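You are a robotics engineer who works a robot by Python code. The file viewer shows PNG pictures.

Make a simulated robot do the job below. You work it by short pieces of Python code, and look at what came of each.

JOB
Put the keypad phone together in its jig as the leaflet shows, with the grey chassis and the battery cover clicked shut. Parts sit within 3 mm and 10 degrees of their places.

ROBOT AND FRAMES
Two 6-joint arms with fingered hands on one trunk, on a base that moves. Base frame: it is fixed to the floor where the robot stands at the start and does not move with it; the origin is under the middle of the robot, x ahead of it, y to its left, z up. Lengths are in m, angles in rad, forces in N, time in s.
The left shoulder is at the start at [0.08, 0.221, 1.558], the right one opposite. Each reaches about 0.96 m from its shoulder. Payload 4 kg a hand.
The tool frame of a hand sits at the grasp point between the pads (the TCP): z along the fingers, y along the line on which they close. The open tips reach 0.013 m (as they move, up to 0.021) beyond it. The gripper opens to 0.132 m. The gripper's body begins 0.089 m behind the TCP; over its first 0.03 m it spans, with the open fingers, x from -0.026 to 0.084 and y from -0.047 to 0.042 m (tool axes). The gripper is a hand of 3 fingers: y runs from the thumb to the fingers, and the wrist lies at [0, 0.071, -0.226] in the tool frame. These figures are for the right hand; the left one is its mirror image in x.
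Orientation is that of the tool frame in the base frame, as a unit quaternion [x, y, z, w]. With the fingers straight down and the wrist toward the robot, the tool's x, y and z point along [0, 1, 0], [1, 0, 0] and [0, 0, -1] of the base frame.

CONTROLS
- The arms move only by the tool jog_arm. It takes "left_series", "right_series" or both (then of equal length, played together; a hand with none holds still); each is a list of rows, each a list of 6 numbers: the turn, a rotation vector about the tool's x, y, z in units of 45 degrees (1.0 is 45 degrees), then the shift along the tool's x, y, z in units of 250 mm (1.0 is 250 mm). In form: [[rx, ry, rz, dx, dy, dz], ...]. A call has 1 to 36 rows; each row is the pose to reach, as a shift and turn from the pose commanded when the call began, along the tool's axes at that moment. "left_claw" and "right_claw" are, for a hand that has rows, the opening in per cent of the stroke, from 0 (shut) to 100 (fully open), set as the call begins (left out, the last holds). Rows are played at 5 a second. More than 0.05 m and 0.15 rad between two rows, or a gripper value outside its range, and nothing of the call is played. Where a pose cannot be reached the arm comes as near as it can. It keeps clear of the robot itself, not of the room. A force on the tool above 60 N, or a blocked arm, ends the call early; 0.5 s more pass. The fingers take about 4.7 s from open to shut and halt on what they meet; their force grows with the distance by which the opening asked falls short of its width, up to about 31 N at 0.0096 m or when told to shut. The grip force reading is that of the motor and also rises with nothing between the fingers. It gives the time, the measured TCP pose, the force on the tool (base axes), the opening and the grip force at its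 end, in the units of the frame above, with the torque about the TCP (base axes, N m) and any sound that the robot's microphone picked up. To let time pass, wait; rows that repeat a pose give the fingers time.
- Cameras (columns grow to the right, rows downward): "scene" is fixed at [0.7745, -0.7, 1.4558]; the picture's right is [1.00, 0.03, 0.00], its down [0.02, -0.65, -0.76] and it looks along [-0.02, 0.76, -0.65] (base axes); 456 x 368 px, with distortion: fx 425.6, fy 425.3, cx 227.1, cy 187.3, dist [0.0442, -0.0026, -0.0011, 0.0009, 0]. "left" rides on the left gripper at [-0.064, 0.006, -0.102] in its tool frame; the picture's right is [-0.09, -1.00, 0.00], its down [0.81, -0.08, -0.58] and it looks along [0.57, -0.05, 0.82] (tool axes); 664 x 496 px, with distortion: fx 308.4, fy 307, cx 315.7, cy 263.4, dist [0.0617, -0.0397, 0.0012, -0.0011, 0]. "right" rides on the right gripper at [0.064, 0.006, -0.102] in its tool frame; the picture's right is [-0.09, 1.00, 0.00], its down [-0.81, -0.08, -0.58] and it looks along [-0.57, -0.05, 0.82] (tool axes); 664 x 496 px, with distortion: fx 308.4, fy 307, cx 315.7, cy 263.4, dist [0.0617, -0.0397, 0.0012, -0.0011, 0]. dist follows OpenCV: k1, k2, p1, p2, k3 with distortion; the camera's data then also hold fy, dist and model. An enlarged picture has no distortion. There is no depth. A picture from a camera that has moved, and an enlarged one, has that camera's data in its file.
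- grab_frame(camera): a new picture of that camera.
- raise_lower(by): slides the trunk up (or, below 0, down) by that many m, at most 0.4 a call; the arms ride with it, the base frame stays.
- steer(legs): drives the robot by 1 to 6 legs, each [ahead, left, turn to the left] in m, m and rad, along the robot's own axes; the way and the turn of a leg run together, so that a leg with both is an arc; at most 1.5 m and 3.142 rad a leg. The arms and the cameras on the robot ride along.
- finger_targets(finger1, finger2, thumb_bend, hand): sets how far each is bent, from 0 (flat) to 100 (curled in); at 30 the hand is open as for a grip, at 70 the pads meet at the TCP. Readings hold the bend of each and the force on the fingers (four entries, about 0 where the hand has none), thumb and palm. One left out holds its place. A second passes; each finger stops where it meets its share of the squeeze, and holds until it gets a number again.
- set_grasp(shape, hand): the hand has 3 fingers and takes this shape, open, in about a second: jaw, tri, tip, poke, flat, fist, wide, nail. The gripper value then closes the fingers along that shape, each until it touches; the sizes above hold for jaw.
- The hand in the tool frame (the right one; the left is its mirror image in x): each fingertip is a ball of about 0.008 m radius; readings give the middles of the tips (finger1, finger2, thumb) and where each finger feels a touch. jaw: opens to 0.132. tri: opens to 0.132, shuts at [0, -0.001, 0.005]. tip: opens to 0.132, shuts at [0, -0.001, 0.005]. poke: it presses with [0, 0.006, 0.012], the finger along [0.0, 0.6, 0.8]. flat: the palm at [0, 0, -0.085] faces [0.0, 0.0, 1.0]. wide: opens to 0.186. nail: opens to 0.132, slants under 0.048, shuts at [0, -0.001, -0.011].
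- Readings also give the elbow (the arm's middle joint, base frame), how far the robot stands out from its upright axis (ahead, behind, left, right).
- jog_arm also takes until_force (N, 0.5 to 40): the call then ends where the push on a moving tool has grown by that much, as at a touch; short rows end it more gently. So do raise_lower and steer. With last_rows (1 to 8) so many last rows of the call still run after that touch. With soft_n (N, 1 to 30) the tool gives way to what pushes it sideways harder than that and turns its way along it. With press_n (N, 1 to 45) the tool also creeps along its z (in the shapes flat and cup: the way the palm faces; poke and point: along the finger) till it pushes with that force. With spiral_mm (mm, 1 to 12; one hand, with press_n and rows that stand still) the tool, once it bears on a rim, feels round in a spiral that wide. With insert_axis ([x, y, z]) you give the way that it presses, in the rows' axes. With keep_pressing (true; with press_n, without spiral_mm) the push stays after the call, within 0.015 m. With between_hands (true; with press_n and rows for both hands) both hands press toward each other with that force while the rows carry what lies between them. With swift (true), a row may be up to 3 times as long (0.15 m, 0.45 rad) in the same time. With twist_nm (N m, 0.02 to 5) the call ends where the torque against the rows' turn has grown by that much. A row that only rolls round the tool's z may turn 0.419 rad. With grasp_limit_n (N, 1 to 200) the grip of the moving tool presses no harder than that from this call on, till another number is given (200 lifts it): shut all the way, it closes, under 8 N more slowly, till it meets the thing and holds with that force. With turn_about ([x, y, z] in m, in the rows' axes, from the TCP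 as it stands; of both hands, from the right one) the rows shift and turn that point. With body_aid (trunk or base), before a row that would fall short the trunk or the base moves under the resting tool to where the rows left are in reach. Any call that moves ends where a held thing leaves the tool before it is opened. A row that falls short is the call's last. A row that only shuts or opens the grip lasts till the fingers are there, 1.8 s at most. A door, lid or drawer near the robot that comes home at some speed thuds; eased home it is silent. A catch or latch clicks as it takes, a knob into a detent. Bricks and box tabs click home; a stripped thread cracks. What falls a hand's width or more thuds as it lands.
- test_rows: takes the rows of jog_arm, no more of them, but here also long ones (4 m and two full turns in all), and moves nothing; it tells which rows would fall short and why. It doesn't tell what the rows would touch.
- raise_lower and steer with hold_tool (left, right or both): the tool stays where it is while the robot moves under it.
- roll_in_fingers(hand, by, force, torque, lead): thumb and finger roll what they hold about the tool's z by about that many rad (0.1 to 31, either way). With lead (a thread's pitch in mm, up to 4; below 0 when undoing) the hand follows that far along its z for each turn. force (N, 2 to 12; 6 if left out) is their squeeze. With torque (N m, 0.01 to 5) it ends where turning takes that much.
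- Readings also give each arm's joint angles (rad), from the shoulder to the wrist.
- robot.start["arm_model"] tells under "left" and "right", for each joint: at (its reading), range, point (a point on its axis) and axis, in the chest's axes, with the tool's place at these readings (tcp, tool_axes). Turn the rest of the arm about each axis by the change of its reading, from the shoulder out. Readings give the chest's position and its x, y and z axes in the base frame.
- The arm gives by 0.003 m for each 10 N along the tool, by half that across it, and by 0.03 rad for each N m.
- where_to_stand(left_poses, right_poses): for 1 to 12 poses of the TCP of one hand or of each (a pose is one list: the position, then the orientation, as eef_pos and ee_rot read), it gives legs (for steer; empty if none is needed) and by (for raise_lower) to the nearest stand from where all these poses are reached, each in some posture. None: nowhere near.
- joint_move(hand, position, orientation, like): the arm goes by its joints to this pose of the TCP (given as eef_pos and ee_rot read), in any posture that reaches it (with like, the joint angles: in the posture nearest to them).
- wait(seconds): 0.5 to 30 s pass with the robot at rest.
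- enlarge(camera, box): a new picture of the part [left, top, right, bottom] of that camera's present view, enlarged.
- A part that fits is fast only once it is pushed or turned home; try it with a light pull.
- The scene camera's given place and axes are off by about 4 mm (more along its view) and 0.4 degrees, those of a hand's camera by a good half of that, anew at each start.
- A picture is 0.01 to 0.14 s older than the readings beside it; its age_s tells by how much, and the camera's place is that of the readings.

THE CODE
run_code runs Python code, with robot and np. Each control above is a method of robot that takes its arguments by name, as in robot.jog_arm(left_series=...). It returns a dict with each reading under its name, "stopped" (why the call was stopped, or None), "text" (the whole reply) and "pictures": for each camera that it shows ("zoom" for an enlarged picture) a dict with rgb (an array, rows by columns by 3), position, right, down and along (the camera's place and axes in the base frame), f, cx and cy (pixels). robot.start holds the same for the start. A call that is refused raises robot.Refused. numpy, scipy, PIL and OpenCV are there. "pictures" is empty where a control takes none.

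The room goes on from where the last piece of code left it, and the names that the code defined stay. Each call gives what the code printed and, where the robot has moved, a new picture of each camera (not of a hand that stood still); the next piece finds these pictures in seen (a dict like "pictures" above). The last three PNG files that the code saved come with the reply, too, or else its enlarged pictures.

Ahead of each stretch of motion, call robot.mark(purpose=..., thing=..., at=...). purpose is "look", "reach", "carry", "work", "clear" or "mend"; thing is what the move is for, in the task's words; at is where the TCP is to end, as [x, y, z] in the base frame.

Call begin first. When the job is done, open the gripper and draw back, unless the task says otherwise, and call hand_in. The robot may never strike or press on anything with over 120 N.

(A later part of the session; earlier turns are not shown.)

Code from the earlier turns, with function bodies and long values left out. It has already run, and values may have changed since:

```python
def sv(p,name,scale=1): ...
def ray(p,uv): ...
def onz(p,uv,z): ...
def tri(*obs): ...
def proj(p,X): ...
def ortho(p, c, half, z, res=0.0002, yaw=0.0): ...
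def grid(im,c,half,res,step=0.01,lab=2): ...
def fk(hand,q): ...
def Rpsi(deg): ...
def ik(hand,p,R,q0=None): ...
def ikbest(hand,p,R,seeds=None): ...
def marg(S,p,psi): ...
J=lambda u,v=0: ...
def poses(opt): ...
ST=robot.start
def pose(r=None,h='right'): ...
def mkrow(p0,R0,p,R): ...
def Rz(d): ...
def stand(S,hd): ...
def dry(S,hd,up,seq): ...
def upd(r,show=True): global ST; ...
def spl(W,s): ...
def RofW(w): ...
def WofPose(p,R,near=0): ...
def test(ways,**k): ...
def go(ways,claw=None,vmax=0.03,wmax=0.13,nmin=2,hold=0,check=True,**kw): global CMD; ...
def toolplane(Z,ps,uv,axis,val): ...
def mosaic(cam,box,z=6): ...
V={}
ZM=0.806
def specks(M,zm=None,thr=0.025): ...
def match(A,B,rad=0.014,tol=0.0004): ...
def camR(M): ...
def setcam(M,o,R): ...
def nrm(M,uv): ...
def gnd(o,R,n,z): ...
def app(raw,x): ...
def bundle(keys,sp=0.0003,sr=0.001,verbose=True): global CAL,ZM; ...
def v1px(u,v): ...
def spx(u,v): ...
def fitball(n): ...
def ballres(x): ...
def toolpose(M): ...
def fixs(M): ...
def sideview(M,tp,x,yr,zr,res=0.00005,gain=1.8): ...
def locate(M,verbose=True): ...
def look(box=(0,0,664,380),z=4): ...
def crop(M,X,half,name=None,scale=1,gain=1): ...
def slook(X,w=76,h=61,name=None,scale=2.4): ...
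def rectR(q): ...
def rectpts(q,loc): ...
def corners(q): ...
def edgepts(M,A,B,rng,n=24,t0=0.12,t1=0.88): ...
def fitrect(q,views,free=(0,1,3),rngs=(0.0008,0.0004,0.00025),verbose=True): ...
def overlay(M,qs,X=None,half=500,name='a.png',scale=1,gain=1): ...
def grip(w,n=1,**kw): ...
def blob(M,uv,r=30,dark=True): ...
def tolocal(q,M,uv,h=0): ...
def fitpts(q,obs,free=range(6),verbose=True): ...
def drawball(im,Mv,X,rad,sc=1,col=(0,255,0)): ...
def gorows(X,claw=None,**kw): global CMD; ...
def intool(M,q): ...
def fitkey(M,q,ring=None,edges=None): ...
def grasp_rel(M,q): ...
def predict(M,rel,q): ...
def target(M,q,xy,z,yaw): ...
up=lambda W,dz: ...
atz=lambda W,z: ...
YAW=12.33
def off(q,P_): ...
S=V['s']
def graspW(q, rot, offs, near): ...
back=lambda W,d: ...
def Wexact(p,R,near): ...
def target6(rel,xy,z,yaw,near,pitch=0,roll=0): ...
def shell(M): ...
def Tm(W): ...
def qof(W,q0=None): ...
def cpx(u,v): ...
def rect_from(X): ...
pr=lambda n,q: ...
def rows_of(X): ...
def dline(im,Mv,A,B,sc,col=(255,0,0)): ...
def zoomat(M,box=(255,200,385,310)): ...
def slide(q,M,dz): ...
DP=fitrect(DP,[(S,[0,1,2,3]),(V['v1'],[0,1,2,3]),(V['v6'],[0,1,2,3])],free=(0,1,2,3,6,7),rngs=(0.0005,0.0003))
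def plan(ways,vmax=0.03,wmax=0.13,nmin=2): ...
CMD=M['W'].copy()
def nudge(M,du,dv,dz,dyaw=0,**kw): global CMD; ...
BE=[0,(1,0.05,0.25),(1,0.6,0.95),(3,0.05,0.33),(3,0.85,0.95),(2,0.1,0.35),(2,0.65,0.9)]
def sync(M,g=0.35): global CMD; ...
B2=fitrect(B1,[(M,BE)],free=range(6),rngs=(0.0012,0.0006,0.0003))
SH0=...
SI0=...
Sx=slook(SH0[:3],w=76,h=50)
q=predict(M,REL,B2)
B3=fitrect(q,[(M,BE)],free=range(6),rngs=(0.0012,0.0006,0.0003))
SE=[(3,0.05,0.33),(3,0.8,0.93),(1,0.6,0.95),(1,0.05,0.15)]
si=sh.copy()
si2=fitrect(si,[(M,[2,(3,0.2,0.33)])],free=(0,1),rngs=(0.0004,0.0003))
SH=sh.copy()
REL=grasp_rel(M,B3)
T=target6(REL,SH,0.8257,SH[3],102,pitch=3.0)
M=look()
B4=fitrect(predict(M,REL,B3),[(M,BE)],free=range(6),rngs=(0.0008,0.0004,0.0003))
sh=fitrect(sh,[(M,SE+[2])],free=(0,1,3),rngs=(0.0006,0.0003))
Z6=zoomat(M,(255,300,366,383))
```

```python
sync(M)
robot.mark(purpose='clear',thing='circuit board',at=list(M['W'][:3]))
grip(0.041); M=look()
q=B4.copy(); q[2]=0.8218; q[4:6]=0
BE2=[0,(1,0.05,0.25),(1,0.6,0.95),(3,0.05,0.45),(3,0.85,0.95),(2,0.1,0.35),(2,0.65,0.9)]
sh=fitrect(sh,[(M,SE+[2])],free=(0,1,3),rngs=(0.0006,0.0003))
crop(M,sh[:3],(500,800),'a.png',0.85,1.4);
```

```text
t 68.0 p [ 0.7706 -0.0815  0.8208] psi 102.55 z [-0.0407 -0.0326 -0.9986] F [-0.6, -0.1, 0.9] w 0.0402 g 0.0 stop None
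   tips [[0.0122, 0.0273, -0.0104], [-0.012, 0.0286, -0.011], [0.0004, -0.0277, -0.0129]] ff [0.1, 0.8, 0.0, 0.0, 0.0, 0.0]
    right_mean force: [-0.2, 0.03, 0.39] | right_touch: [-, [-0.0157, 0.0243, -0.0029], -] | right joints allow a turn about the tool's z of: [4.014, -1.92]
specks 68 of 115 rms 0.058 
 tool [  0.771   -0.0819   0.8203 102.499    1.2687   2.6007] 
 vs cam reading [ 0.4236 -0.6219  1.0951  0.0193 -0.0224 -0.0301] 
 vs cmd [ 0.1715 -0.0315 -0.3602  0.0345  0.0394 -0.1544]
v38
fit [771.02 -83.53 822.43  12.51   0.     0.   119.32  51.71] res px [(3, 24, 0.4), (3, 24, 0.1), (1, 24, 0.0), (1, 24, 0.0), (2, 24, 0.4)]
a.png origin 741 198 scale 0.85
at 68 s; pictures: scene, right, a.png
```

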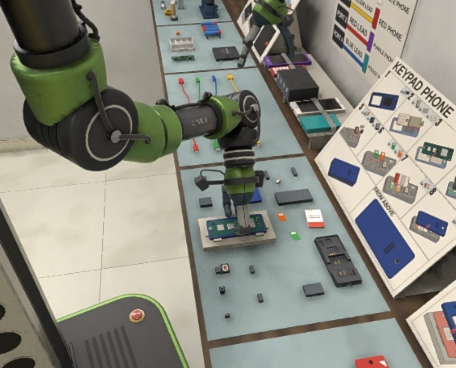

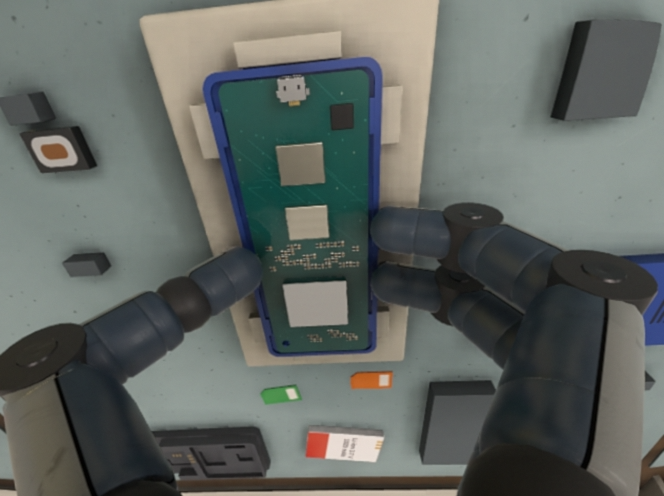

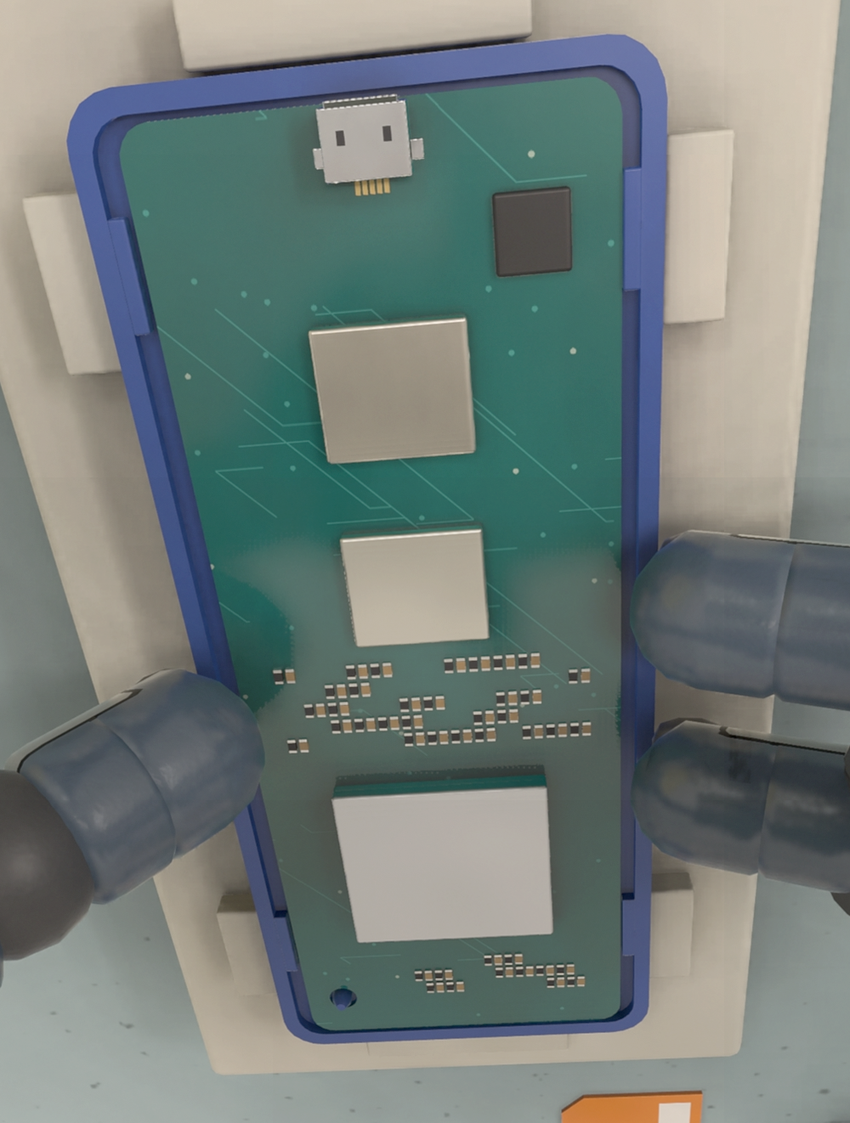

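```python
q[:2]=sh[:2]; q[3]=sh[3]
B5=fitrect(q,[(M,[0,(1,0.15,0.25),(1,0.6,0.8),(3,0.2,0.45),(2,0.1,0.35),(2,0.65,0.9)])],free=range(6),rngs=(0.0005,0.0003)); off(B5,sh); SH=sh.copy()
def apx(u,v): return (np.array([u,v])+.5)/2.2-.5+[600,460]
Zc=mosaic('right',[150,400,290,490],6); setcam(Zc,M['position'],camR(M)); sv(((Zc['rgb']/255.)**.55*255).astype(np.uint8),'b.png',1.5)
c=(0.972,-0.15);h=(0.04,0.075)
sv((255*(ortho(S,c,h,ZM+0.0105,0.00011,np.radians(12.3))/255.)**.7).astype(np.uint8),'a.png')
```

```text
fit [770.65 -83.4  821.99  12.52  -0.42  -0.05 114.38  43.77] res px [(0, 24, 0.0), (1, 24, 0.1), (1, 24, 0.0), (3, 24, 0.3), (2, 24, 0.0), (2, 24, 0.0)]
offset u -0.33 v 0.21 z -0.44 yaw 0.01
at 68 s; pictures: b.png, a.png
```

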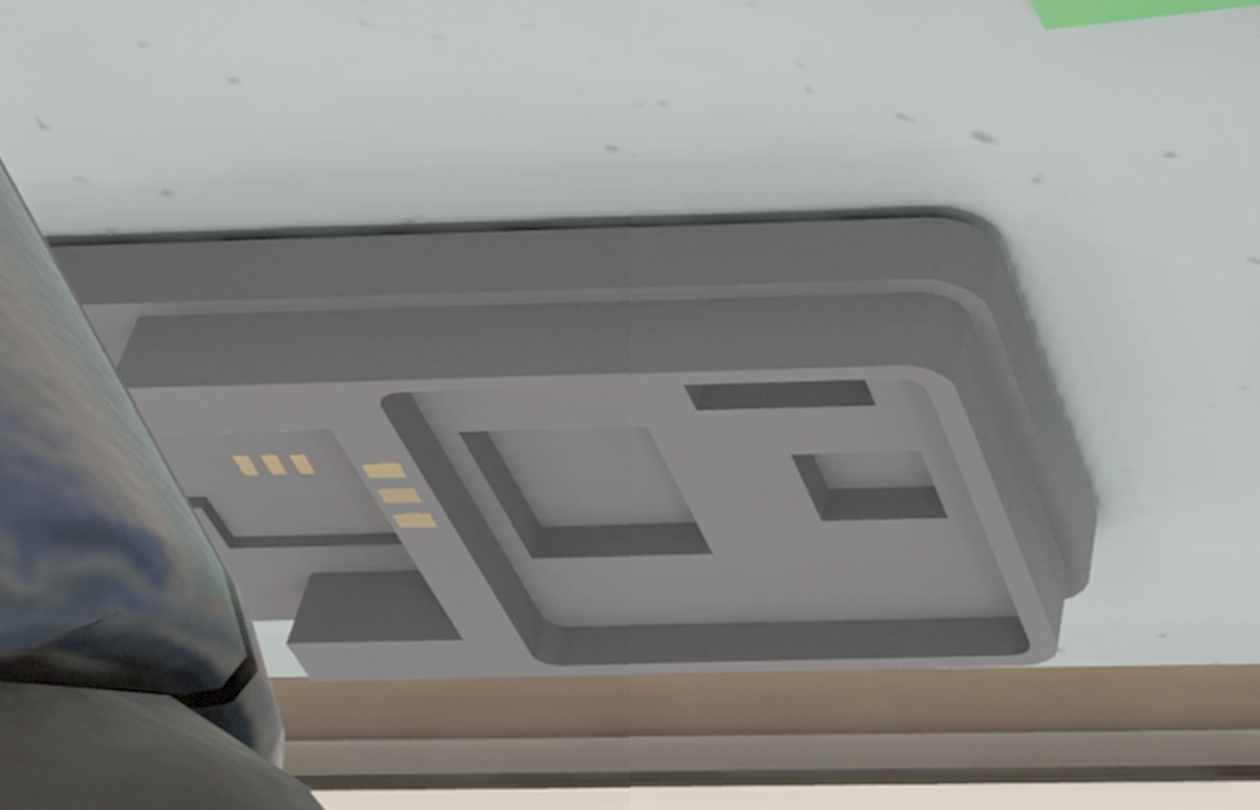

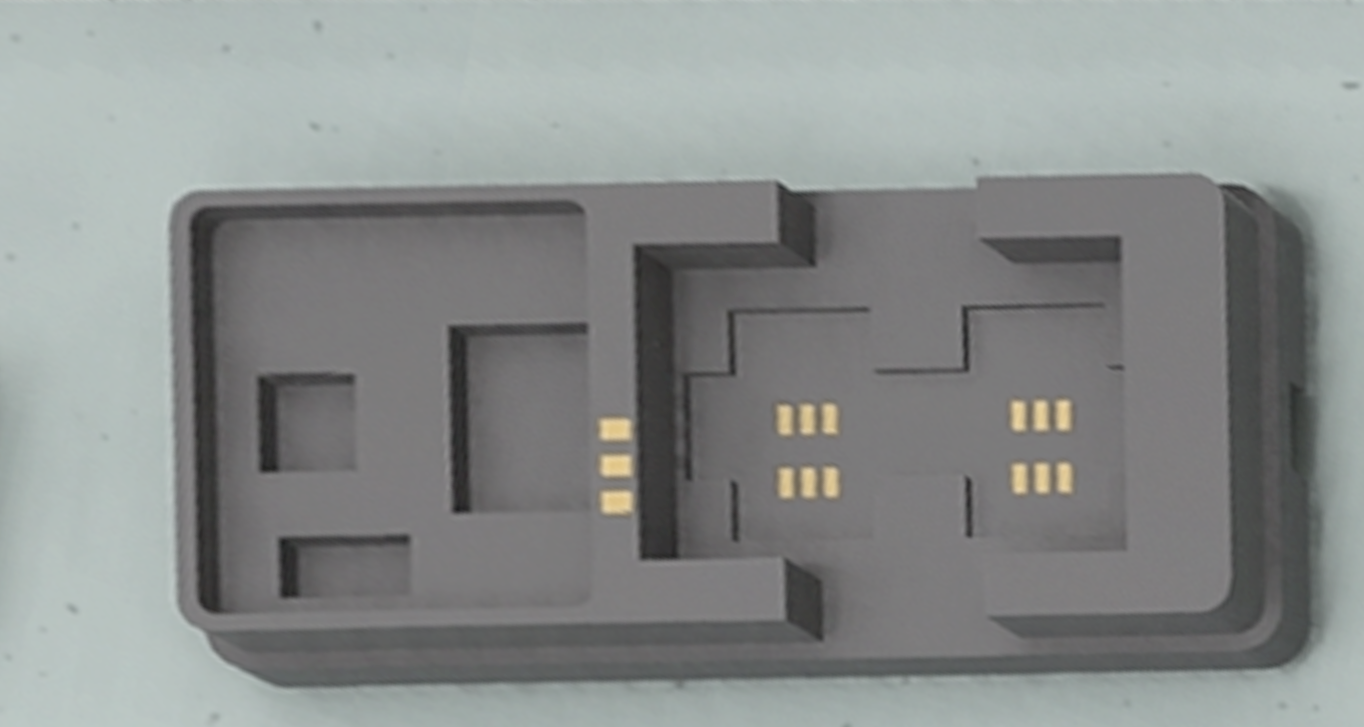

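```python
cp={'pad':((399,495),(683,295)),'wallA':((289,643),(886,364)),'bay':((462,639),(841,284)),'wallB':((117,369),(617,406)),'cam1':((947,517),(655,94)),'cam2':((792,455),(608,153)),'spk1':((711,553),(737,190)),'mot':((875,404),(547,120)),'floor':((312,573),(886,387)),'notchbot':((138,316),(615,430))}
for k,(a,b) in cp.items():
    x,e=tri((Zc,(np.array(a)+.5)/1.5-.5),(S,apx(*b))); print(k,x,'h %.1f'%((x[2]-ZM)*1000),'e %.2f'%(e[0]*2000))
def opx(u,v,c=c,h=h,res=0.00011,yaw=12.3,z=ZM+0.0105): return np.array([c[0],c[1],z])+Rz(yaw)@np.array([h[0]-v*res,h[1]-u*res,0])
C0=rect_from([opx(177,630),opx(169,191),opx(1224,173),opx(1232,611)]); pr('chassis',C0)
C0=fitrect(C0,[(S,[0,(1,0.08,0.5),(1,0.8,0.93),(2,.15,.85),(3,0.5,0.9)]),(Zc,[(1,0.08,0.5),(3,0.5,0.9)])],free=(0,1,2,3,6,7),rngs=(0.001,0.0005,0.0003))
```

```text
pad [ 0.9591 -0.1464  0.8141] h 11.9 e 0.01
wallA [ 0.9869 -0.1582  0.8139] h 11.7 e 0.31
bay [ 0.983  -0.1432  0.814 ] h 11.9 e 0.37
wallB [ 0.9463 -0.1674  0.8131] h 10.9 e 0.86
cam1 [ 0.962  -0.1028  0.8106] h 8.4 e 0.17
cam2 [ 0.953  -0.1156  0.8111] h 8.9 e 0.42
spk1 [ 0.9714 -0.1225  0.8109] h 8.7 e 0.02
mot [ 0.9446 -0.1089  0.8108] h 8.6 e 0.21
floor [ 0.9878 -0.1583  0.8084] h 6.2 e 0.43
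notchbot [ 0.9467 -0.1679  0.8086] h 6.4 e 0.40
chassis [ 968.4 -152.9  812.7  103.3    0.     0.   116.1   48.2]
fit [ 968.27 -153.17  813.1   103.32    0.      0.    116.     48.34] res px [(0, 24, 0.0), (1, 24, 0.0), (1, 24, 0.0), (2, 24, 0.0), (3, 24, 0.0), (1, 19, 0.0)]
at 68 s; pictures: none, as the robot has not moved
```

```python
C0=slide(C0,S,0.8140-C0[2]); pr('c',C0)
G=graspW(C0,90,[0.0065,-0.0013,-0.0047],193); print(G)
robot.mark(purpose='reach',thing='grey chassis',at=list(G[:3]))
ways=[atz(CMD,0.855),atz(G,0.86),G]
if test(ways,vmax=0.02):
    go(ways,claw=0.0475,vmax=0.02)
    M=look(); overlay(M,[C0],half=(600,800),scale=0.8,gain=1.6); print(ST['right_joint angles'])
```

```text
c [ 968.  -153.9  814.   103.3    0.     0.   116.    48.3]
[  0.9652  -0.1479   0.8093 193.3249   0.       0.    ]
17 rows: every row is in reach
t 71.7 p [ 0.9646 -0.1486  0.8089] psi -166.76 z [-0.0028 -0.0003 -1.    ] F [-0.2, -0.4, -0.3] w 0.0474 g 0.0 stop None
   tips [[0.0123, 0.0315, -0.0108], [-0.012, 0.032, -0.0111], [0.0006, -0.033, -0.0125]] ff [0.0, 0.1, 0.0, 0.1, 0.1, 0.0]
    right joints allow a turn about the tool's z of: [6.109, 0.0]
    err [-0.0006 -0.0007 -0.0004 -0.0899 -0.161  -0.0187]
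specks 52 of 82 rms 0.055 
 tool [  0.9643  -0.1478   0.809  193.1226  -0.162    0.0523] 
 vs cam reading [-1.4108 -0.2528  0.7536 -0.0478  0.058   0.0454] 
 vs cmd [-0.9614  0.1359 -0.2765 -0.2024 -0.162   0.0523]
v39
a.png origin 627 157 scale 0.8
[0.126, 0.014, 0.0, 1.223, -0.161, -0.552, -2.904]
at 72 s; pictures: scene, right, a.png
```

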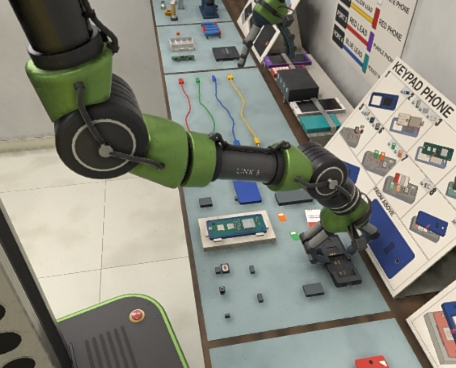

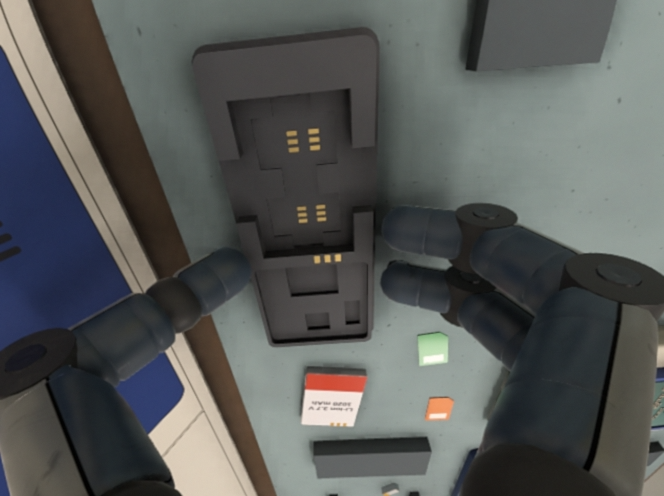

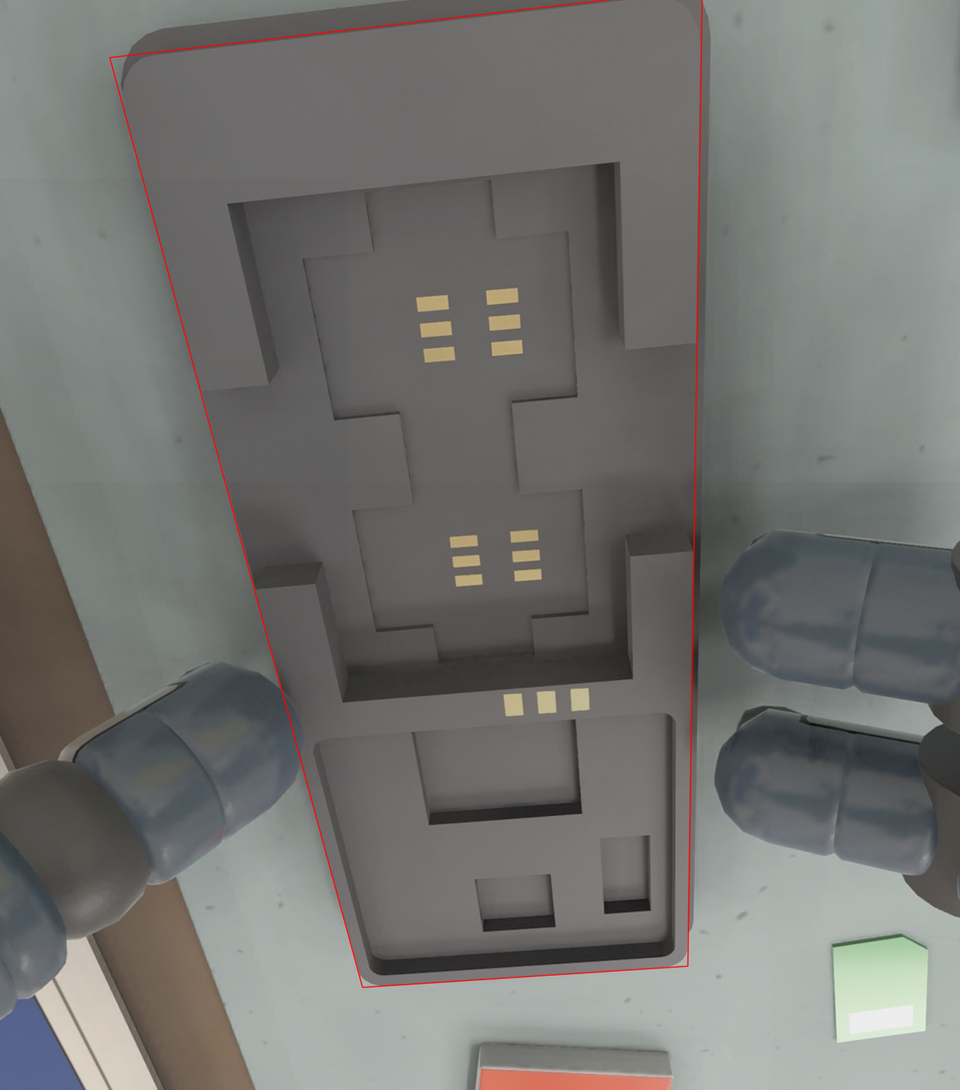

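```python
sync(M)
CE=[0,(1,0.06,0.2),(1,0.5,0.57),(1,0.8,0.93),(3,0.45,0.9)]
C1=fitrect(C0,[(M,CE+[(2,0.3,0.85)]),(S,[0,(1,0.08,0.5),(1,0.8,0.93),(2,.15,.85),(3,0.5,0.9)])],free=range(8),rngs=(0.0004,0.0003)); print(intool(M,C1)*1000)
mp=lambda u,v:(np.array([u,v])+.5)/0.8-.5+[627,157]
def sub(q,uv,h,Mv=None,mp_=None):
    X=np.array([tolocal(q,Mv or M,(mp_ or mp)(*p),h) for p in uv])*1000; return np.round(X[:,:2],1).tolist()
PADS=[(432,303),(436,329),(439,355),(502,296),(504,322),(507,348),(463,541),(466,561),(468,580),(524,536),(526,555),(528,575)]
pu=[blob(M,mp(*p),30,False) for p in PADS]
x1=tri((M,pu[1]),(S,apx(841,539)))[0]; x2=tri((M,pu[10]),(S,apx(724,408)))[0]; print('sim floor',x1[2]-C1[2],x2[2]-C1[2])
x3=tri((M,mp(376,631)),(S,apx(829,344)))[0]; x4=tri((M,mp(484,931)),(S,apx(655,94)))[0]; x5=tri((M,blob(M,mp(546,702),22,False)),(S,apx(683,295)))[0]; print('bay floor',x3[2]-C1[2],'deck',x4[2]-C1[2],'pad',x5[2]-C1[2])
HS=(x1[2]+x2[2])/2-C1[2]
CPAD=np.array([tolocal(C1,M,p,HS) for p in pu]+[tolocal(C1,M,blob(M,mp(*p),22,False),x5[2]-C1[2]) for p in [(513,705),(546,702),(580,699)]]); print(CPAD*1000)
print('bay',sub(C1,[(228,204),(620,162),(633,678),(343,702)],0))
print('simG',sub(C1,[(303,259),(569,232),(578,396),(334,420)],x3[2]-C1[2]))
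print('simO',sub(C1,[(352,510),(582,490),(589,613),(376,631)],x3[2]-C1[2]))
print('chan',sub(C1,[(399,414),(513,403),(533,653),(438,661)],x3[2]-C1[2]))
print('spk',sub(C1,[(429,825),(582,813),(413,733)],x4[2]-C1[2]))
print('cam',sub(C1,[(475,880),(551,874),(555,926),(484,931)],x4[2]-C1[2]))
print('mot',sub(C1,[(601,840),(650,835),(650,910),(604,914)],x4[2]-C1[2]))
print('rimin',sub(C1,[(350,738),(319,790),(675,800),(500,966)],0))
grip(0.034,grasp_limit_n=7.5); M=look()
def fitch(M,q,idx=range(15),edges=None,verbose=True):
    s=M['f']/1233.6; idx=list(idx)
    uv=[blob(M,proj(M,rectpts(q,CPAD[i])[0]),int((30 if i<12 else 22)*s),False) for i in idx]
    return fitpts(q,[(M,CPAD[idx],uv)],free=(0,1,2,3) ,verbose=verbose)
C2=fitch(M,C1); C2=fitrect(C2,[(M,[0,(1,0.06,0.15),(1,0.52,0.57),(1,0.8,0.93),(2,0.3,0.85)])],free=range(4),rngs=(0.0004,0.0003)); print(intool(M,C2)*1000); overlay(M,[C2],half=(600,850),scale=0.7,gain=1.6);
```

```text
fit [ 968.01 -153.88  813.97  103.35   -0.06   -0.08  115.79   48.22] res px [(0, 24, 0.0), (1, 24, 0.1), (1, 24, 0.1), (1, 24, 0.3), (3, 24, 0.0), (2, 24, 0.0), (0, 24, 0.0), (1, 24, 0.0), (1, 24, 0.0), (2, 24, 0.0), (3, 24, 0.0)]
[ 6.8013 -2.2458 -4.9422]
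sim floor -0.0064658804057819985 -0.006746238326196252
bay floor -0.003996312193110474 deck -0.001483250128721303 pad 0.0001338567792931178
[[-35.2715  -0.9777  -6.6061]
 [-32.7867  -0.9831  -6.6061]
 [-30.2961  -0.9715  -6.6061]
 [-35.2608   5.9842  -6.6061]
 [-32.781    5.9892  -6.6061]
 [-30.2904   5.988   -6.6061]
 [ -9.4017  -0.9963  -6.6061]
 [ -6.9091  -0.9875  -6.6061]
 [ -4.428   -1.0021  -6.6061]
 [ -9.3957   5.9514  -6.6061]
 [ -6.9062   5.9625  -6.6061]
 [ -4.4201   5.9612  -6.6061]
 [  9.1461   2.9819   0.1339]
 [  9.1235   6.9472   0.1339]
 [  9.1452  10.9273   0.1339]]
bay [[-46.6, -17.2], [-46.5, 17.4], [6.8, 17.3], [6.9, -17.2]]
simG [[-40.9, -12.4], [-40.8, 12.9], [-25.5, 12.9], [-25.4, -12.5]]
simO [[-15.5, -12.4], [-15.3, 12.8], [-0.1, 12.8], [-0.1, -12.4]]
chan [[-25.4, -5.7], [-25.4, 6.2], [4.7, 5.8], [4.7, -5.7]]
spk [[28.4, -10.0], [28.3, 10.3], [13.3, -9.8]]
cam [[39.0, -5.1], [38.9, 5.5], [49.2, 5.4], [49.3, -4.9]]
mot [[33.3, 12.6], [33.1, 19.2], [47.3, 19.0], [47.5, 12.5]]
rimin [[12.2, -17.4], [19.9, -22.8], [26.0, 22.3], [55.2, -3.2]]
t 73.0 p [ 0.9643 -0.1487  0.8102] psi -166.76 z [-0.0012 -0.0016 -1.    ] F [-1.5, -0.1, 1.8] w 0.0376 g 8.0 stop None
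   tips [[0.0114, 0.0275, -0.011], [-0.0123, 0.0267, -0.011], [0.0001, -0.0273, -0.0129]] ff [2.7, 2.5, 0.0, 0.0, 5.4, 0.1]
    right_mean force: [-0.16, -0.08, 1.17] | right_touch: [[0.0096, 0.0228, -0.0038], [-0.0134, 0.0227, -0.0032], [0.0014, -0.0255, -0.0034]] | right joints allow a turn about the tool's z of: [6.109, 0.0]
specks 46 of 99 rms 0.052 
 tool [  0.964   -0.1476   0.8098 193.1043  -0.0614   0.0501] 
 vs cam reading [-1.2878  0.474  -0.5098 -0.0347 -0.0562  0.1007] 
 vs cmd [-0.9178  0.3067  0.6429 -0.079   0.052   0.0135]
v40
fitpts [ 966.8  -154.05  813.92  103.54   -0.06   -0.08  115.79   48.22] rms px 5.48
fit [ 966.62 -154.2   814.27  103.53   -0.06   -0.08  115.79   48.22] res px [(0, 24, 0.9), (1, 24, 0.1), (1, 24, 0.1), (1, 23, 0.1), (2, 24, 0.1)]
[ 7.0761 -1.057  -4.4235]
a.png origin 639 101 scale 0.7
at 73 s; pictures: scene, right, a.png
```

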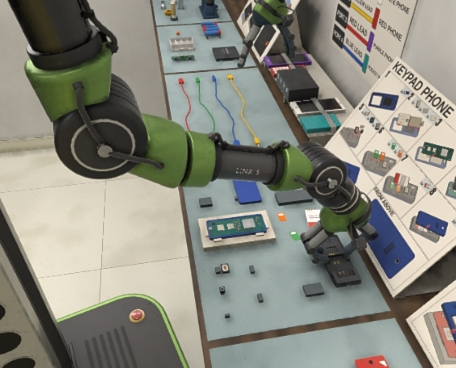

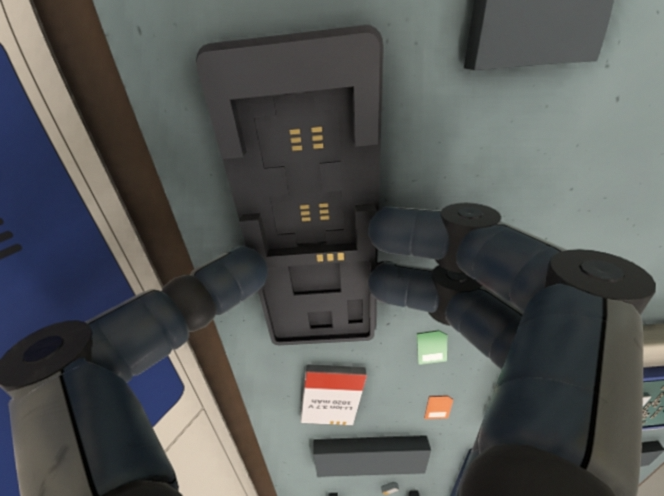

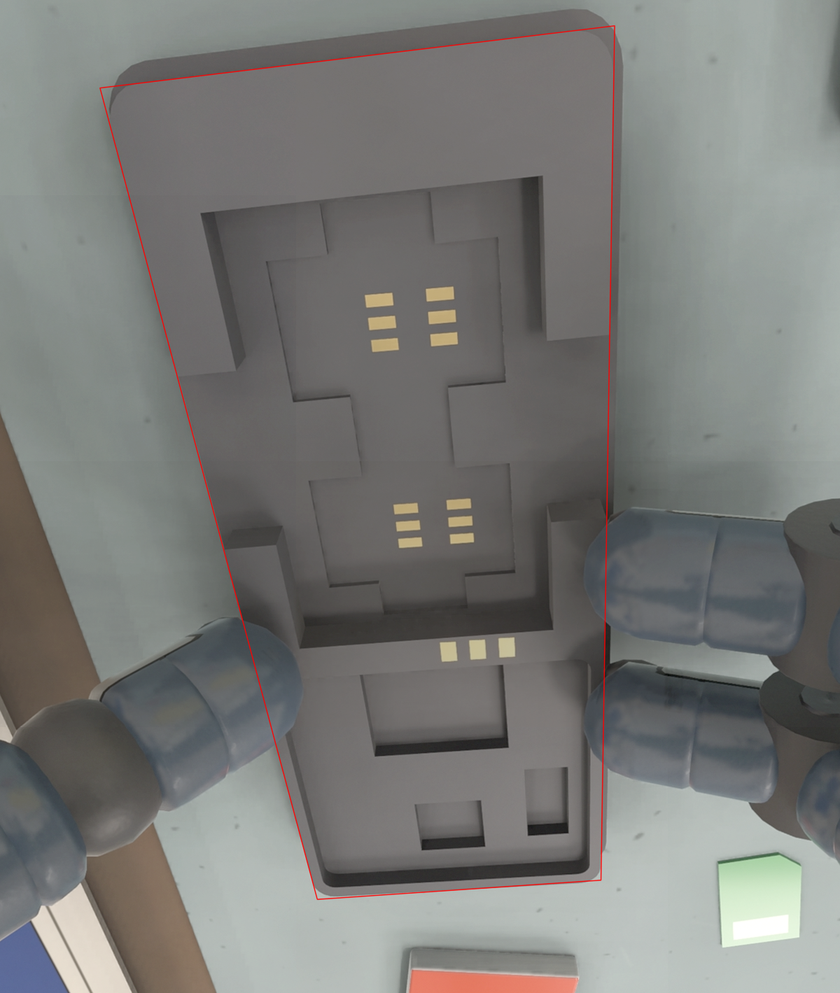

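```python
REL=grasp_rel(M,C2)
Sx=slook(SH0[:3],w=76,h=50); off(fitrect(SH,[(Sx,[3,0])],free=(0,1,3),rngs=(0.0006,0.0003)),SH)
T=target6(REL,SH,0.8385,SH[3],102); print(T)
robot.mark(purpose='carry',thing='grey chassis',at=[T[0],T[1],0.828])
go([atz(CMD,0.858),atz(T,0.858),T],vmax=0.013,wmax=0.1)
M=look(); q=predict(M,REL,C2)
CE2=[0,(1,0.06,0.15),(1,0.52,0.57),(1,0.8,0.93),(2,0.3,0.85),(3,0.07,0.2)]
q=fitch(M,q); q=fitch(M,q)
C3=fitrect(q,[(M,CE2)],free=range(6),rngs=(0.0006,0.0003)); print(intool(M,C3)*1000); off(C3,SH); overlay(M,[C3,SH],half=(600,850),scale=0.7,gain=1.6)
Sx=slook(SH0[:3]+[0,0,0.005],w=76,h=50); overlay(Sx,[C3,SH],X=SH0[:3]+[0,0,0.005],half=(228,150),scale=2.5,name='b.png',gain=1.4);
```

```text
fit [771.23 -83.61 822.43  12.52   0.     0.   119.32  51.71] res px [(3, 24, 0.0), (0, 24, 0.0)]
offset u 0.19 v -0.12 z 0.00 yaw 0.01
[  0.7777  -0.081    0.8341 102.0853  -0.1364   0.1081]
t 77.7 p [ 0.7769 -0.0816  0.8344] psi 102.06 z [-0.002  -0.0002 -1.    ] F [1.2, -0.4, -0.2] w 0.0373 g 8.1 stop None
   tips [[0.0114, 0.0275, -0.011], [-0.0123, 0.0267, -0.011], [-0.0001, -0.0256, -0.0134]] ff [3.4, 2.7, 0.0, 0.0, 6.6, 0.0]
    right_touch: [[0.0095, 0.0226, -0.0029], [-0.0145, 0.0241, -0.003], [0.0011, -0.0258, -0.003]] | right joints allow a turn about the tool's z of: [4.014, -1.92]
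    err [-0.0008 -0.0006  0.0003 -0.0253  0.1243  0.0059]
specks 96 of 145 rms 0.068 
 tool [  0.7769  -0.0815   0.8336 102.0648  -0.0791   0.1744] 
 vs cam reading [-1.5991  0.345   1.4865 -0.0145 -0.0051  0.0633] 
 vs cmd [-0.7873 -0.5334 -0.5108 -0.0205  0.0573  0.0663]
v41
fitpts [770.2  -84.04 837.9   12.42   0.07  -0.06 115.79  48.22] rms px 0.14
fitpts [770.2  -84.04 837.9   12.42   0.07  -0.06 115.79  48.22] rms px 0.14
fit [770.23 -84.04 837.87  12.48  -0.18   0.41 115.79  48.22] res px [(0, 24, 0.0), (1, 24, 0.0), (1, 24, 0.1), (1, 24, 0.1), (2, 24, 0.0), (3, 24, 0.0)]
[ 7.0778 -1.0381 -4.2985]
offset u -0.88 v -0.33 z 15.44 yaw -0.04
a.png origin 639 100 scale 0.7
b.png origin 0 4 scale 2.5
at 78 s; pictures: scene, right, a.png, b.png
```

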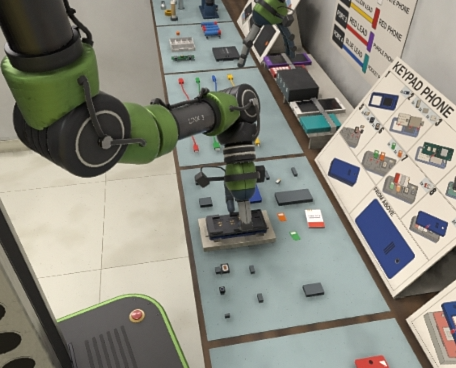

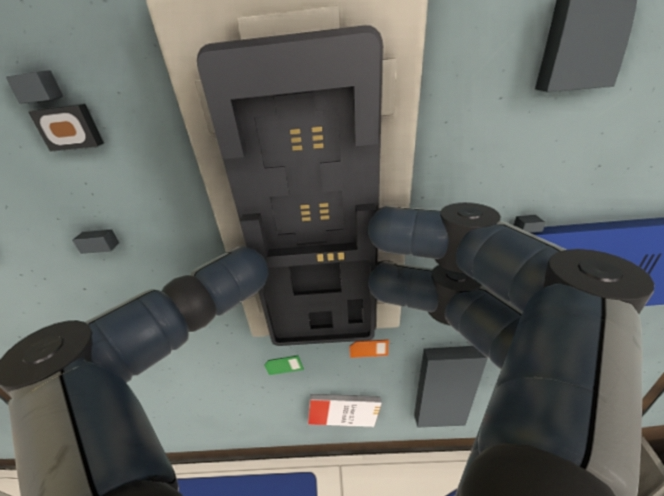

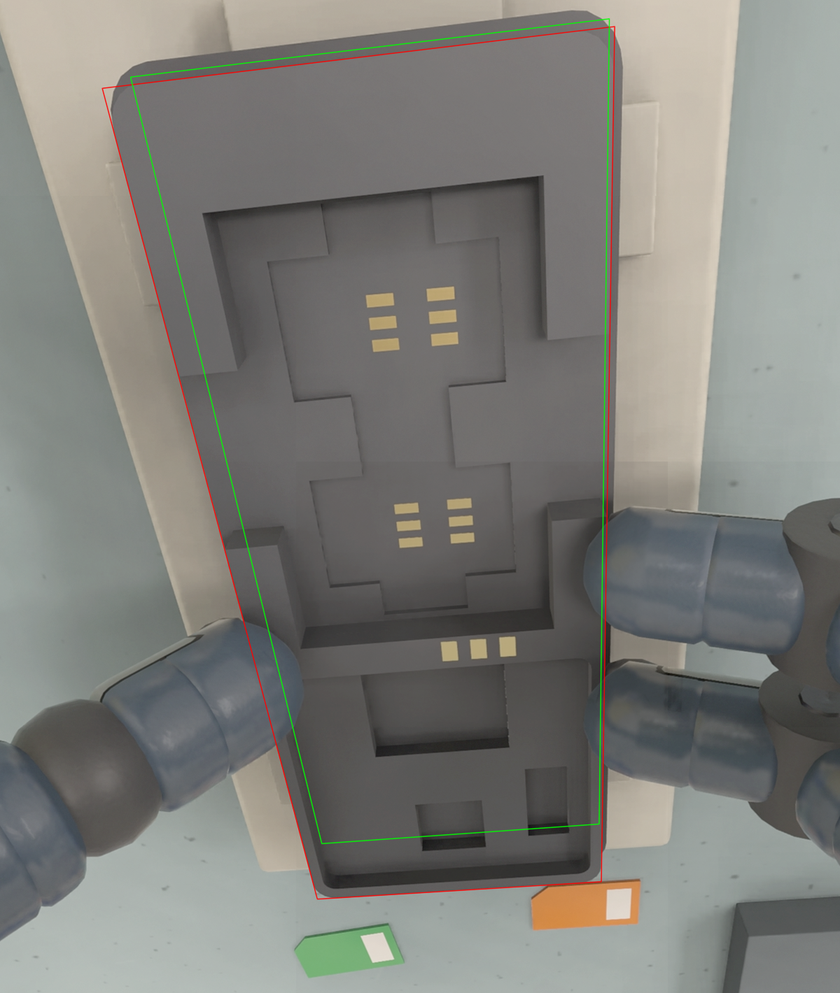

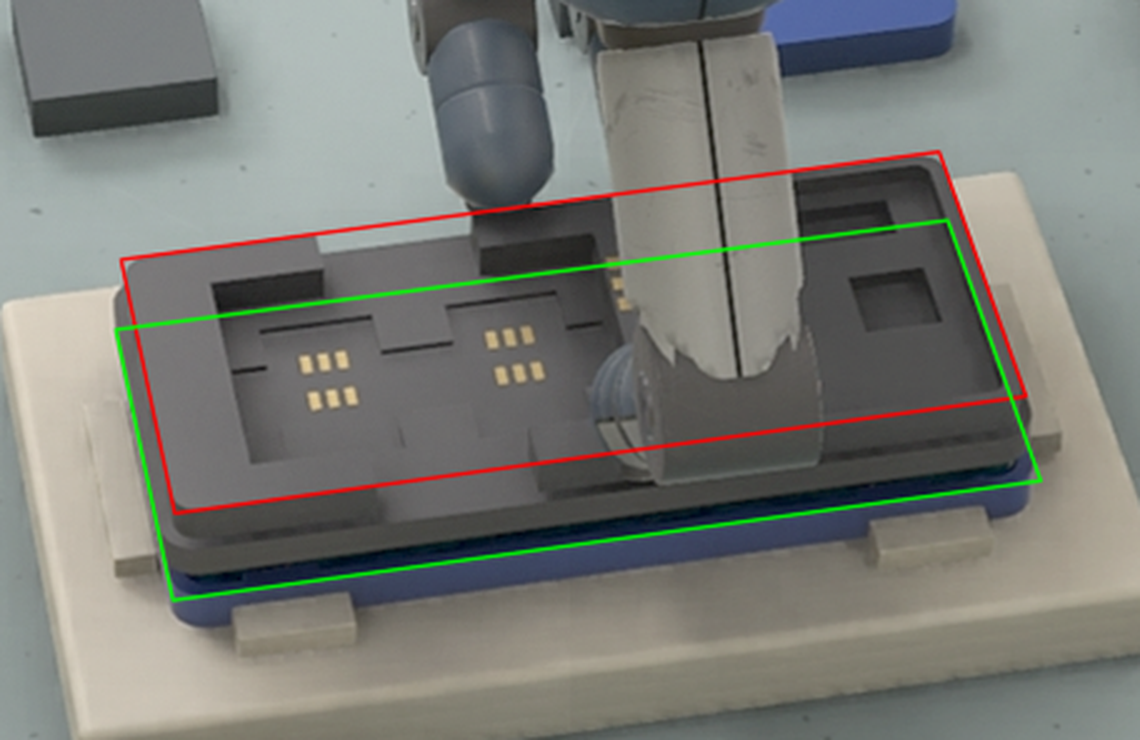

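```python
SH[:2]+=[0.0001,-0.00004]
REL=grasp_rel(M,C3); sync(M,0.65)
T=target6(REL,SH,0.8328,SH[3],102); T[4:]=CMD[4:]; print(T,CMD)
go([T],nmin=6,until_force=3)
M=look(); q=predict(M,REL,C3); q=fitch(M,q,verbose=False); q=fitch(M,q)
C4=fitrect(q,[(M,CE2)],free=range(6),rngs=(0.0006,0.0003)); print(intool(M,C4)*1000); off(C4,SH)
Sx=slook(SH0[:3]+[0,0,0.005],w=76,h=50); crop(Sx,SH0[:3]+[0,0,0.005],(228,150),'b.png',2.5,1.4);
```

```text
[  0.7778  -0.0811   0.8285 102.1009  -0.0963   0.1545] [  0.7772  -0.0814   0.8337 102.0709  -0.0963   0.1545]
t 79.2 p [ 0.778  -0.0796  0.8296] psi 102.06 z [-0.002  -0.0002 -1.    ] F [0.0, -0.1, 2.8] w 0.0373 g 7.8 stop None
   tips [[0.0114, 0.0275, -0.011], [-0.0123, 0.0267, -0.011], [-0.0001, -0.0256, -0.0134]] ff [3.7, 2.8, 0.0, 0.0, 6.9, 0.0]
    right_touch: [[0.0097, 0.0222, -0.0028], [-0.0128, 0.0234, -0.0028], [0.0016, -0.0261, -0.0032]] | right joints allow a turn about the tool's z of: [4.014, -1.92]
    err [ 0.0002  0.0015  0.0011 -0.0408  0.0842 -0.0405]
specks 91 of 141 rms 0.060 
 tool [  0.7783  -0.0812   0.8294 102.039   -0.0801   0.1717] 
 vs cam reading [-1.1387 -0.5173  1.3194 -0.0155 -0.0573  0.0989] 
 vs cmd [ 0.4675 -0.1033  0.9836 -0.0619  0.0161  0.0172]
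v42
fitpts [771.59 -83.73 833.71  12.48  -0.18   0.41 115.79  48.22] rms px 0.09
fit [771.57 -83.7  833.8   12.45  -0.     0.29 115.79  48.22] res px [(0, 24, 0.0), (1, 24, 0.1), (1, 24, 0.0), (1, 24, 0.0), (2, 24, 0.0), (3, 24, 0.0)]
[ 7.08   -1.0346 -4.341 ]
offset u 0.42 v -0.22 z 11.36 yaw -0.07
b.png origin 0 4 scale 2.5
at 79 s; pictures: scene, right, b.png
```

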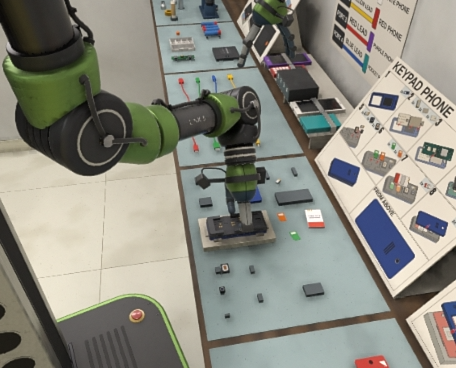

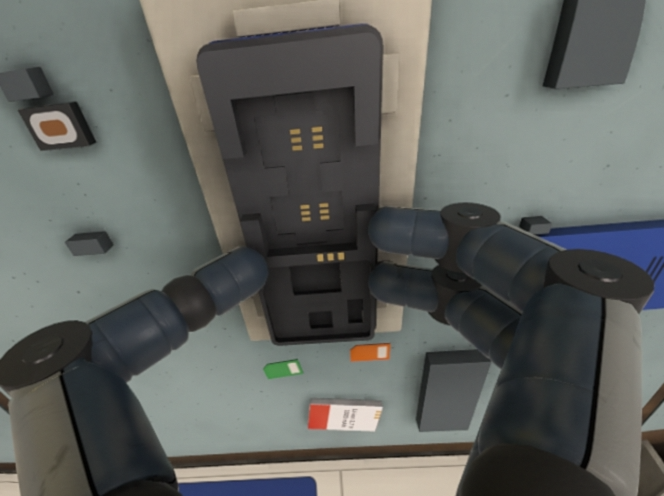

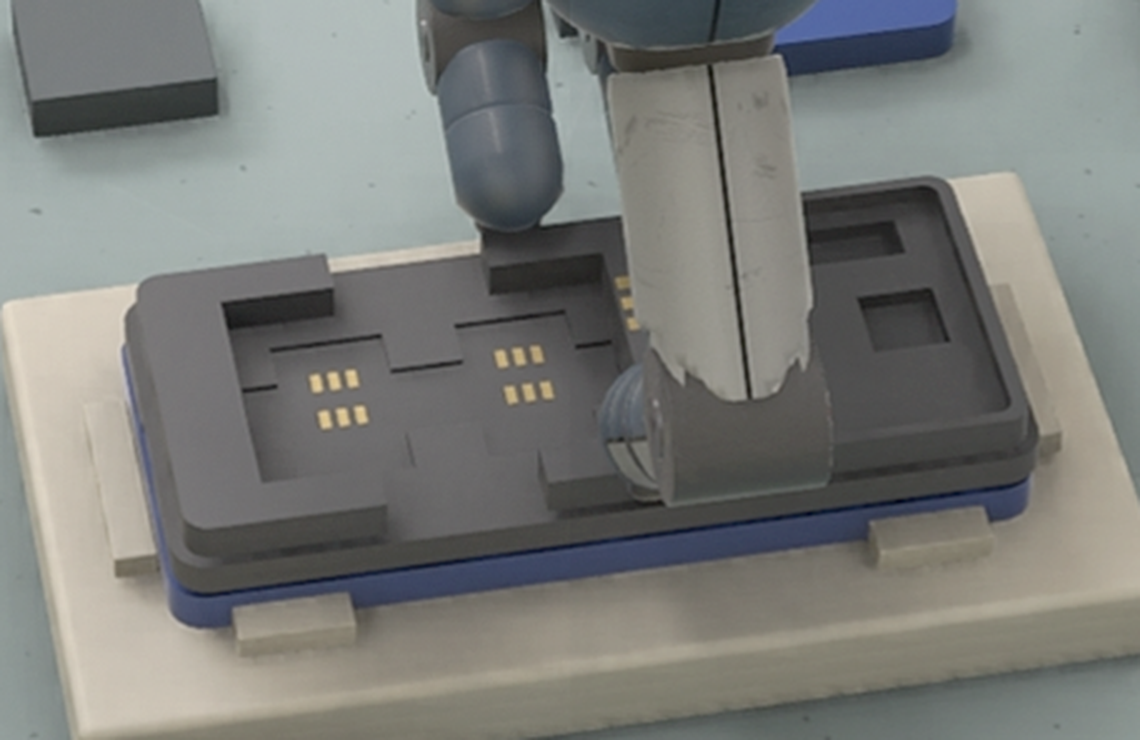

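```python
robot.mark(purpose='work',thing='grey chassis',at=[CMD[0],CMD[1],0.828])
r=gorows([CMD]*6,press_n=16)
M=look(); q=C4.copy(); q[2]-=0.0005; q=fitch(M,q,verbose=False); q=fitch(M,q)
C5=fitrect(q,[(M,CE2)],free=range(6),rngs=(0.0006,0.0003)); print(intool(M,C5)*1000); off(C5,SH)
Sx=slook(SH0[:3]+[0,0,0.005],w=76,h=50); crop(Sx,SH0[:3]+[0,0,0.005],(228,150),'b.png',2.5,1.4);
```

```text
t 80.5 p [ 0.7781 -0.0794  0.8275] psi 102.06 z [ 0.0002 -0.002  -1.    ] F [-2.1, -0.8, 15.8] w 0.0387 g 7.5 stop None
   tips [[0.0114, 0.0275, -0.011], [-0.0123, 0.0267, -0.011], [0.0003, -0.0271, -0.0128]] ff [5.8, 4.0, 0.0, 0.1, 13.8, 0.0]
    right_mean force: [-1.91, -0.66, 10.9] | right_touch: [[0.0111, 0.0216, -0.0041], [-0.0125, 0.0228, -0.0041], [0.0008, -0.0265, -0.0035]] | right joints allow a turn about the tool's z of: [4.014, -1.92] | heard: snap
    err [ 0.0003  0.0017 -0.001  -0.0408  0.2103 -0.1425]
specks 87 of 138 rms 0.067 
 tool [  0.778   -0.0809   0.8275 102.0113   0.0161   0.0125] 
 vs cam reading [-0.7351 -0.8389  0.2037 -0.0118 -0.0963 -0.0368] 
 vs cmd [-0.1333 -1.4896 -0.0394 -0.0487 -0.0979  0.0004]
v43
fitpts [771.35 -83.83 832.53  12.46  -0.     0.29 115.79  48.22] rms px 0.10
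fit [771.32 -83.79 832.63  12.43   0.11   0.06 115.79  48.22] res px [(0, 24, 0.0), (1, 24, 0.0), (1, 24, 0.0), (1, 24, 0.1), (2, 24, 0.1), (3, 24, 0.0)]
[ 7.1038 -1.459  -5.1697]
offset u 0.15 v -0.26 z 10.20 yaw -0.09
b.png origin 0 4 scale 2.5
at 81 s; pictures: scene, b.png
```

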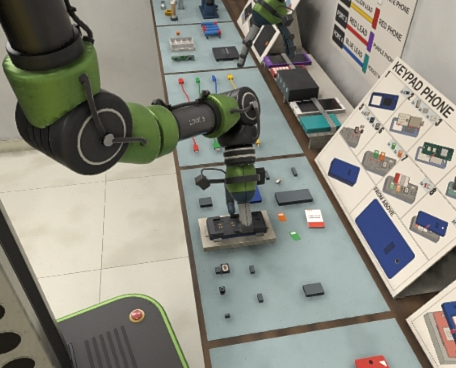

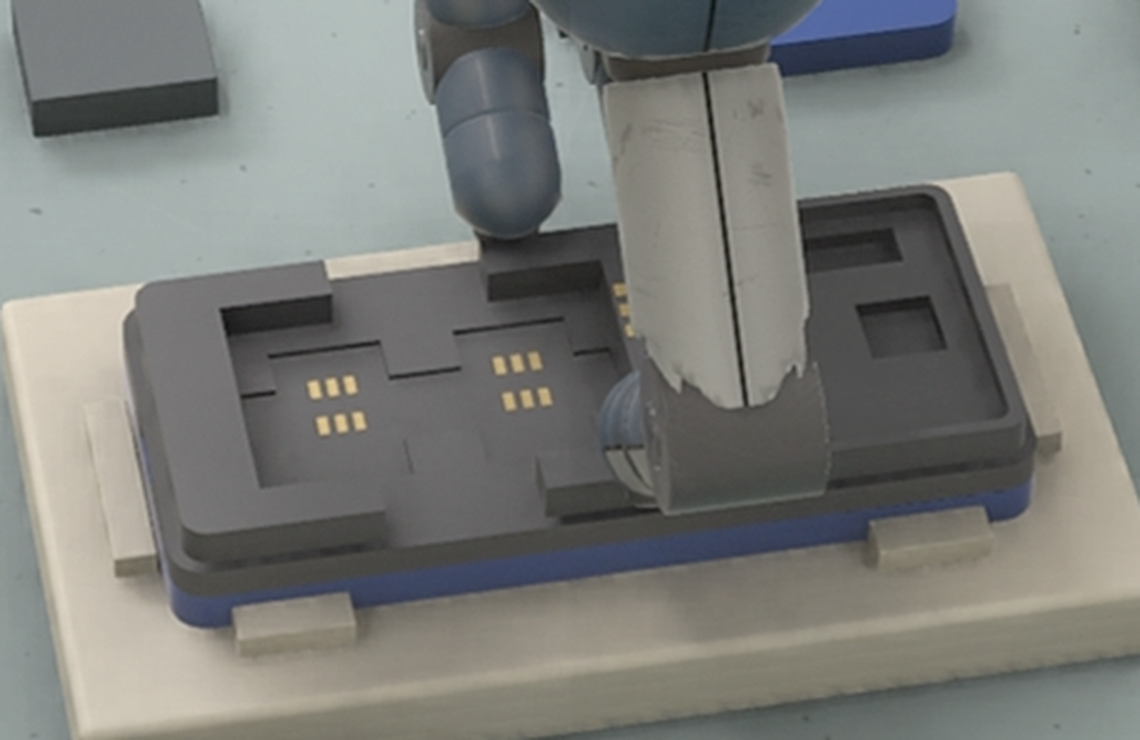

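```python
CMD=M['W'].copy(); W0=CMD.copy()
go([up(CMD,0.0028)],nmin=4)
M=look(); q=C5.copy(); q[2]=M['W'][2]+0.0044; q=fitch(M,q,verbose=False); q=fitch(M,q)
C6=fitrect(q,[(M,CE2)],free=range(6),rngs=(0.0006,0.0003)); print(intool(M,C6)*1000); off(C6,SH)
Sx=slook(SH0[:3]+[0,0,0.005],w=76,h=50); crop(Sx,SH0[:3]+[0,0,0.005],(228,150),'b.png',2.5,1.4);
```

```text
t 81.4 p [ 0.7781 -0.0794  0.8277] psi 102.06 z [ 0.0002 -0.002  -1.    ] F [-0.3, -1.0, 7.4] w 0.0388 g 7.7 stop None
   tips [[0.0114, 0.0275, -0.011], [-0.0123, 0.0267, -0.011], [0.0003, -0.0271, -0.0128]] ff [4.5, 3.2, 0.0, 0.0, 10.2, 0.0]
    right_touch: [[0.0104, 0.0218, -0.0036], [-0.0135, 0.022, -0.0036], [0.0004, -0.0267, -0.0042]] | right joints allow a turn about the tool's z of: [4.014, -1.92]
    err [ 0.0001  0.0015 -0.0026  0.0487  0.0979 -0.0004]
specks 87 of 141 rms 0.066 
 tool [  0.7779  -0.0808   0.8277 102.024    0.0183   0.0918] 
 vs cam reading [-0.722  -0.8343  0.1875 -0.009  -0.0939 -0.0413] 
 vs cmd [-0.0342  0.0847 -2.6095  0.0127  0.0022  0.0794]
v44
fitpts [771.3  -83.78 832.67  12.44   0.11   0.06 115.79  48.22] rms px 0.06
fit [771.31 -83.75 832.69  12.43   0.07   0.04 115.79  48.22] res px [(0, 24, 0.0), (1, 24, 0.0), (1, 24, 0.1), (1, 24, 0.1), (2, 24, 0.0), (3, 24, 0.0)]
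[ 7.1022 -1.4981 -5.0318]
offset u 0.15 v -0.21 z 10.26 yaw -0.08
b.png origin 0 4 scale 2.5
at 81 s; pictures: scene, b.png
```

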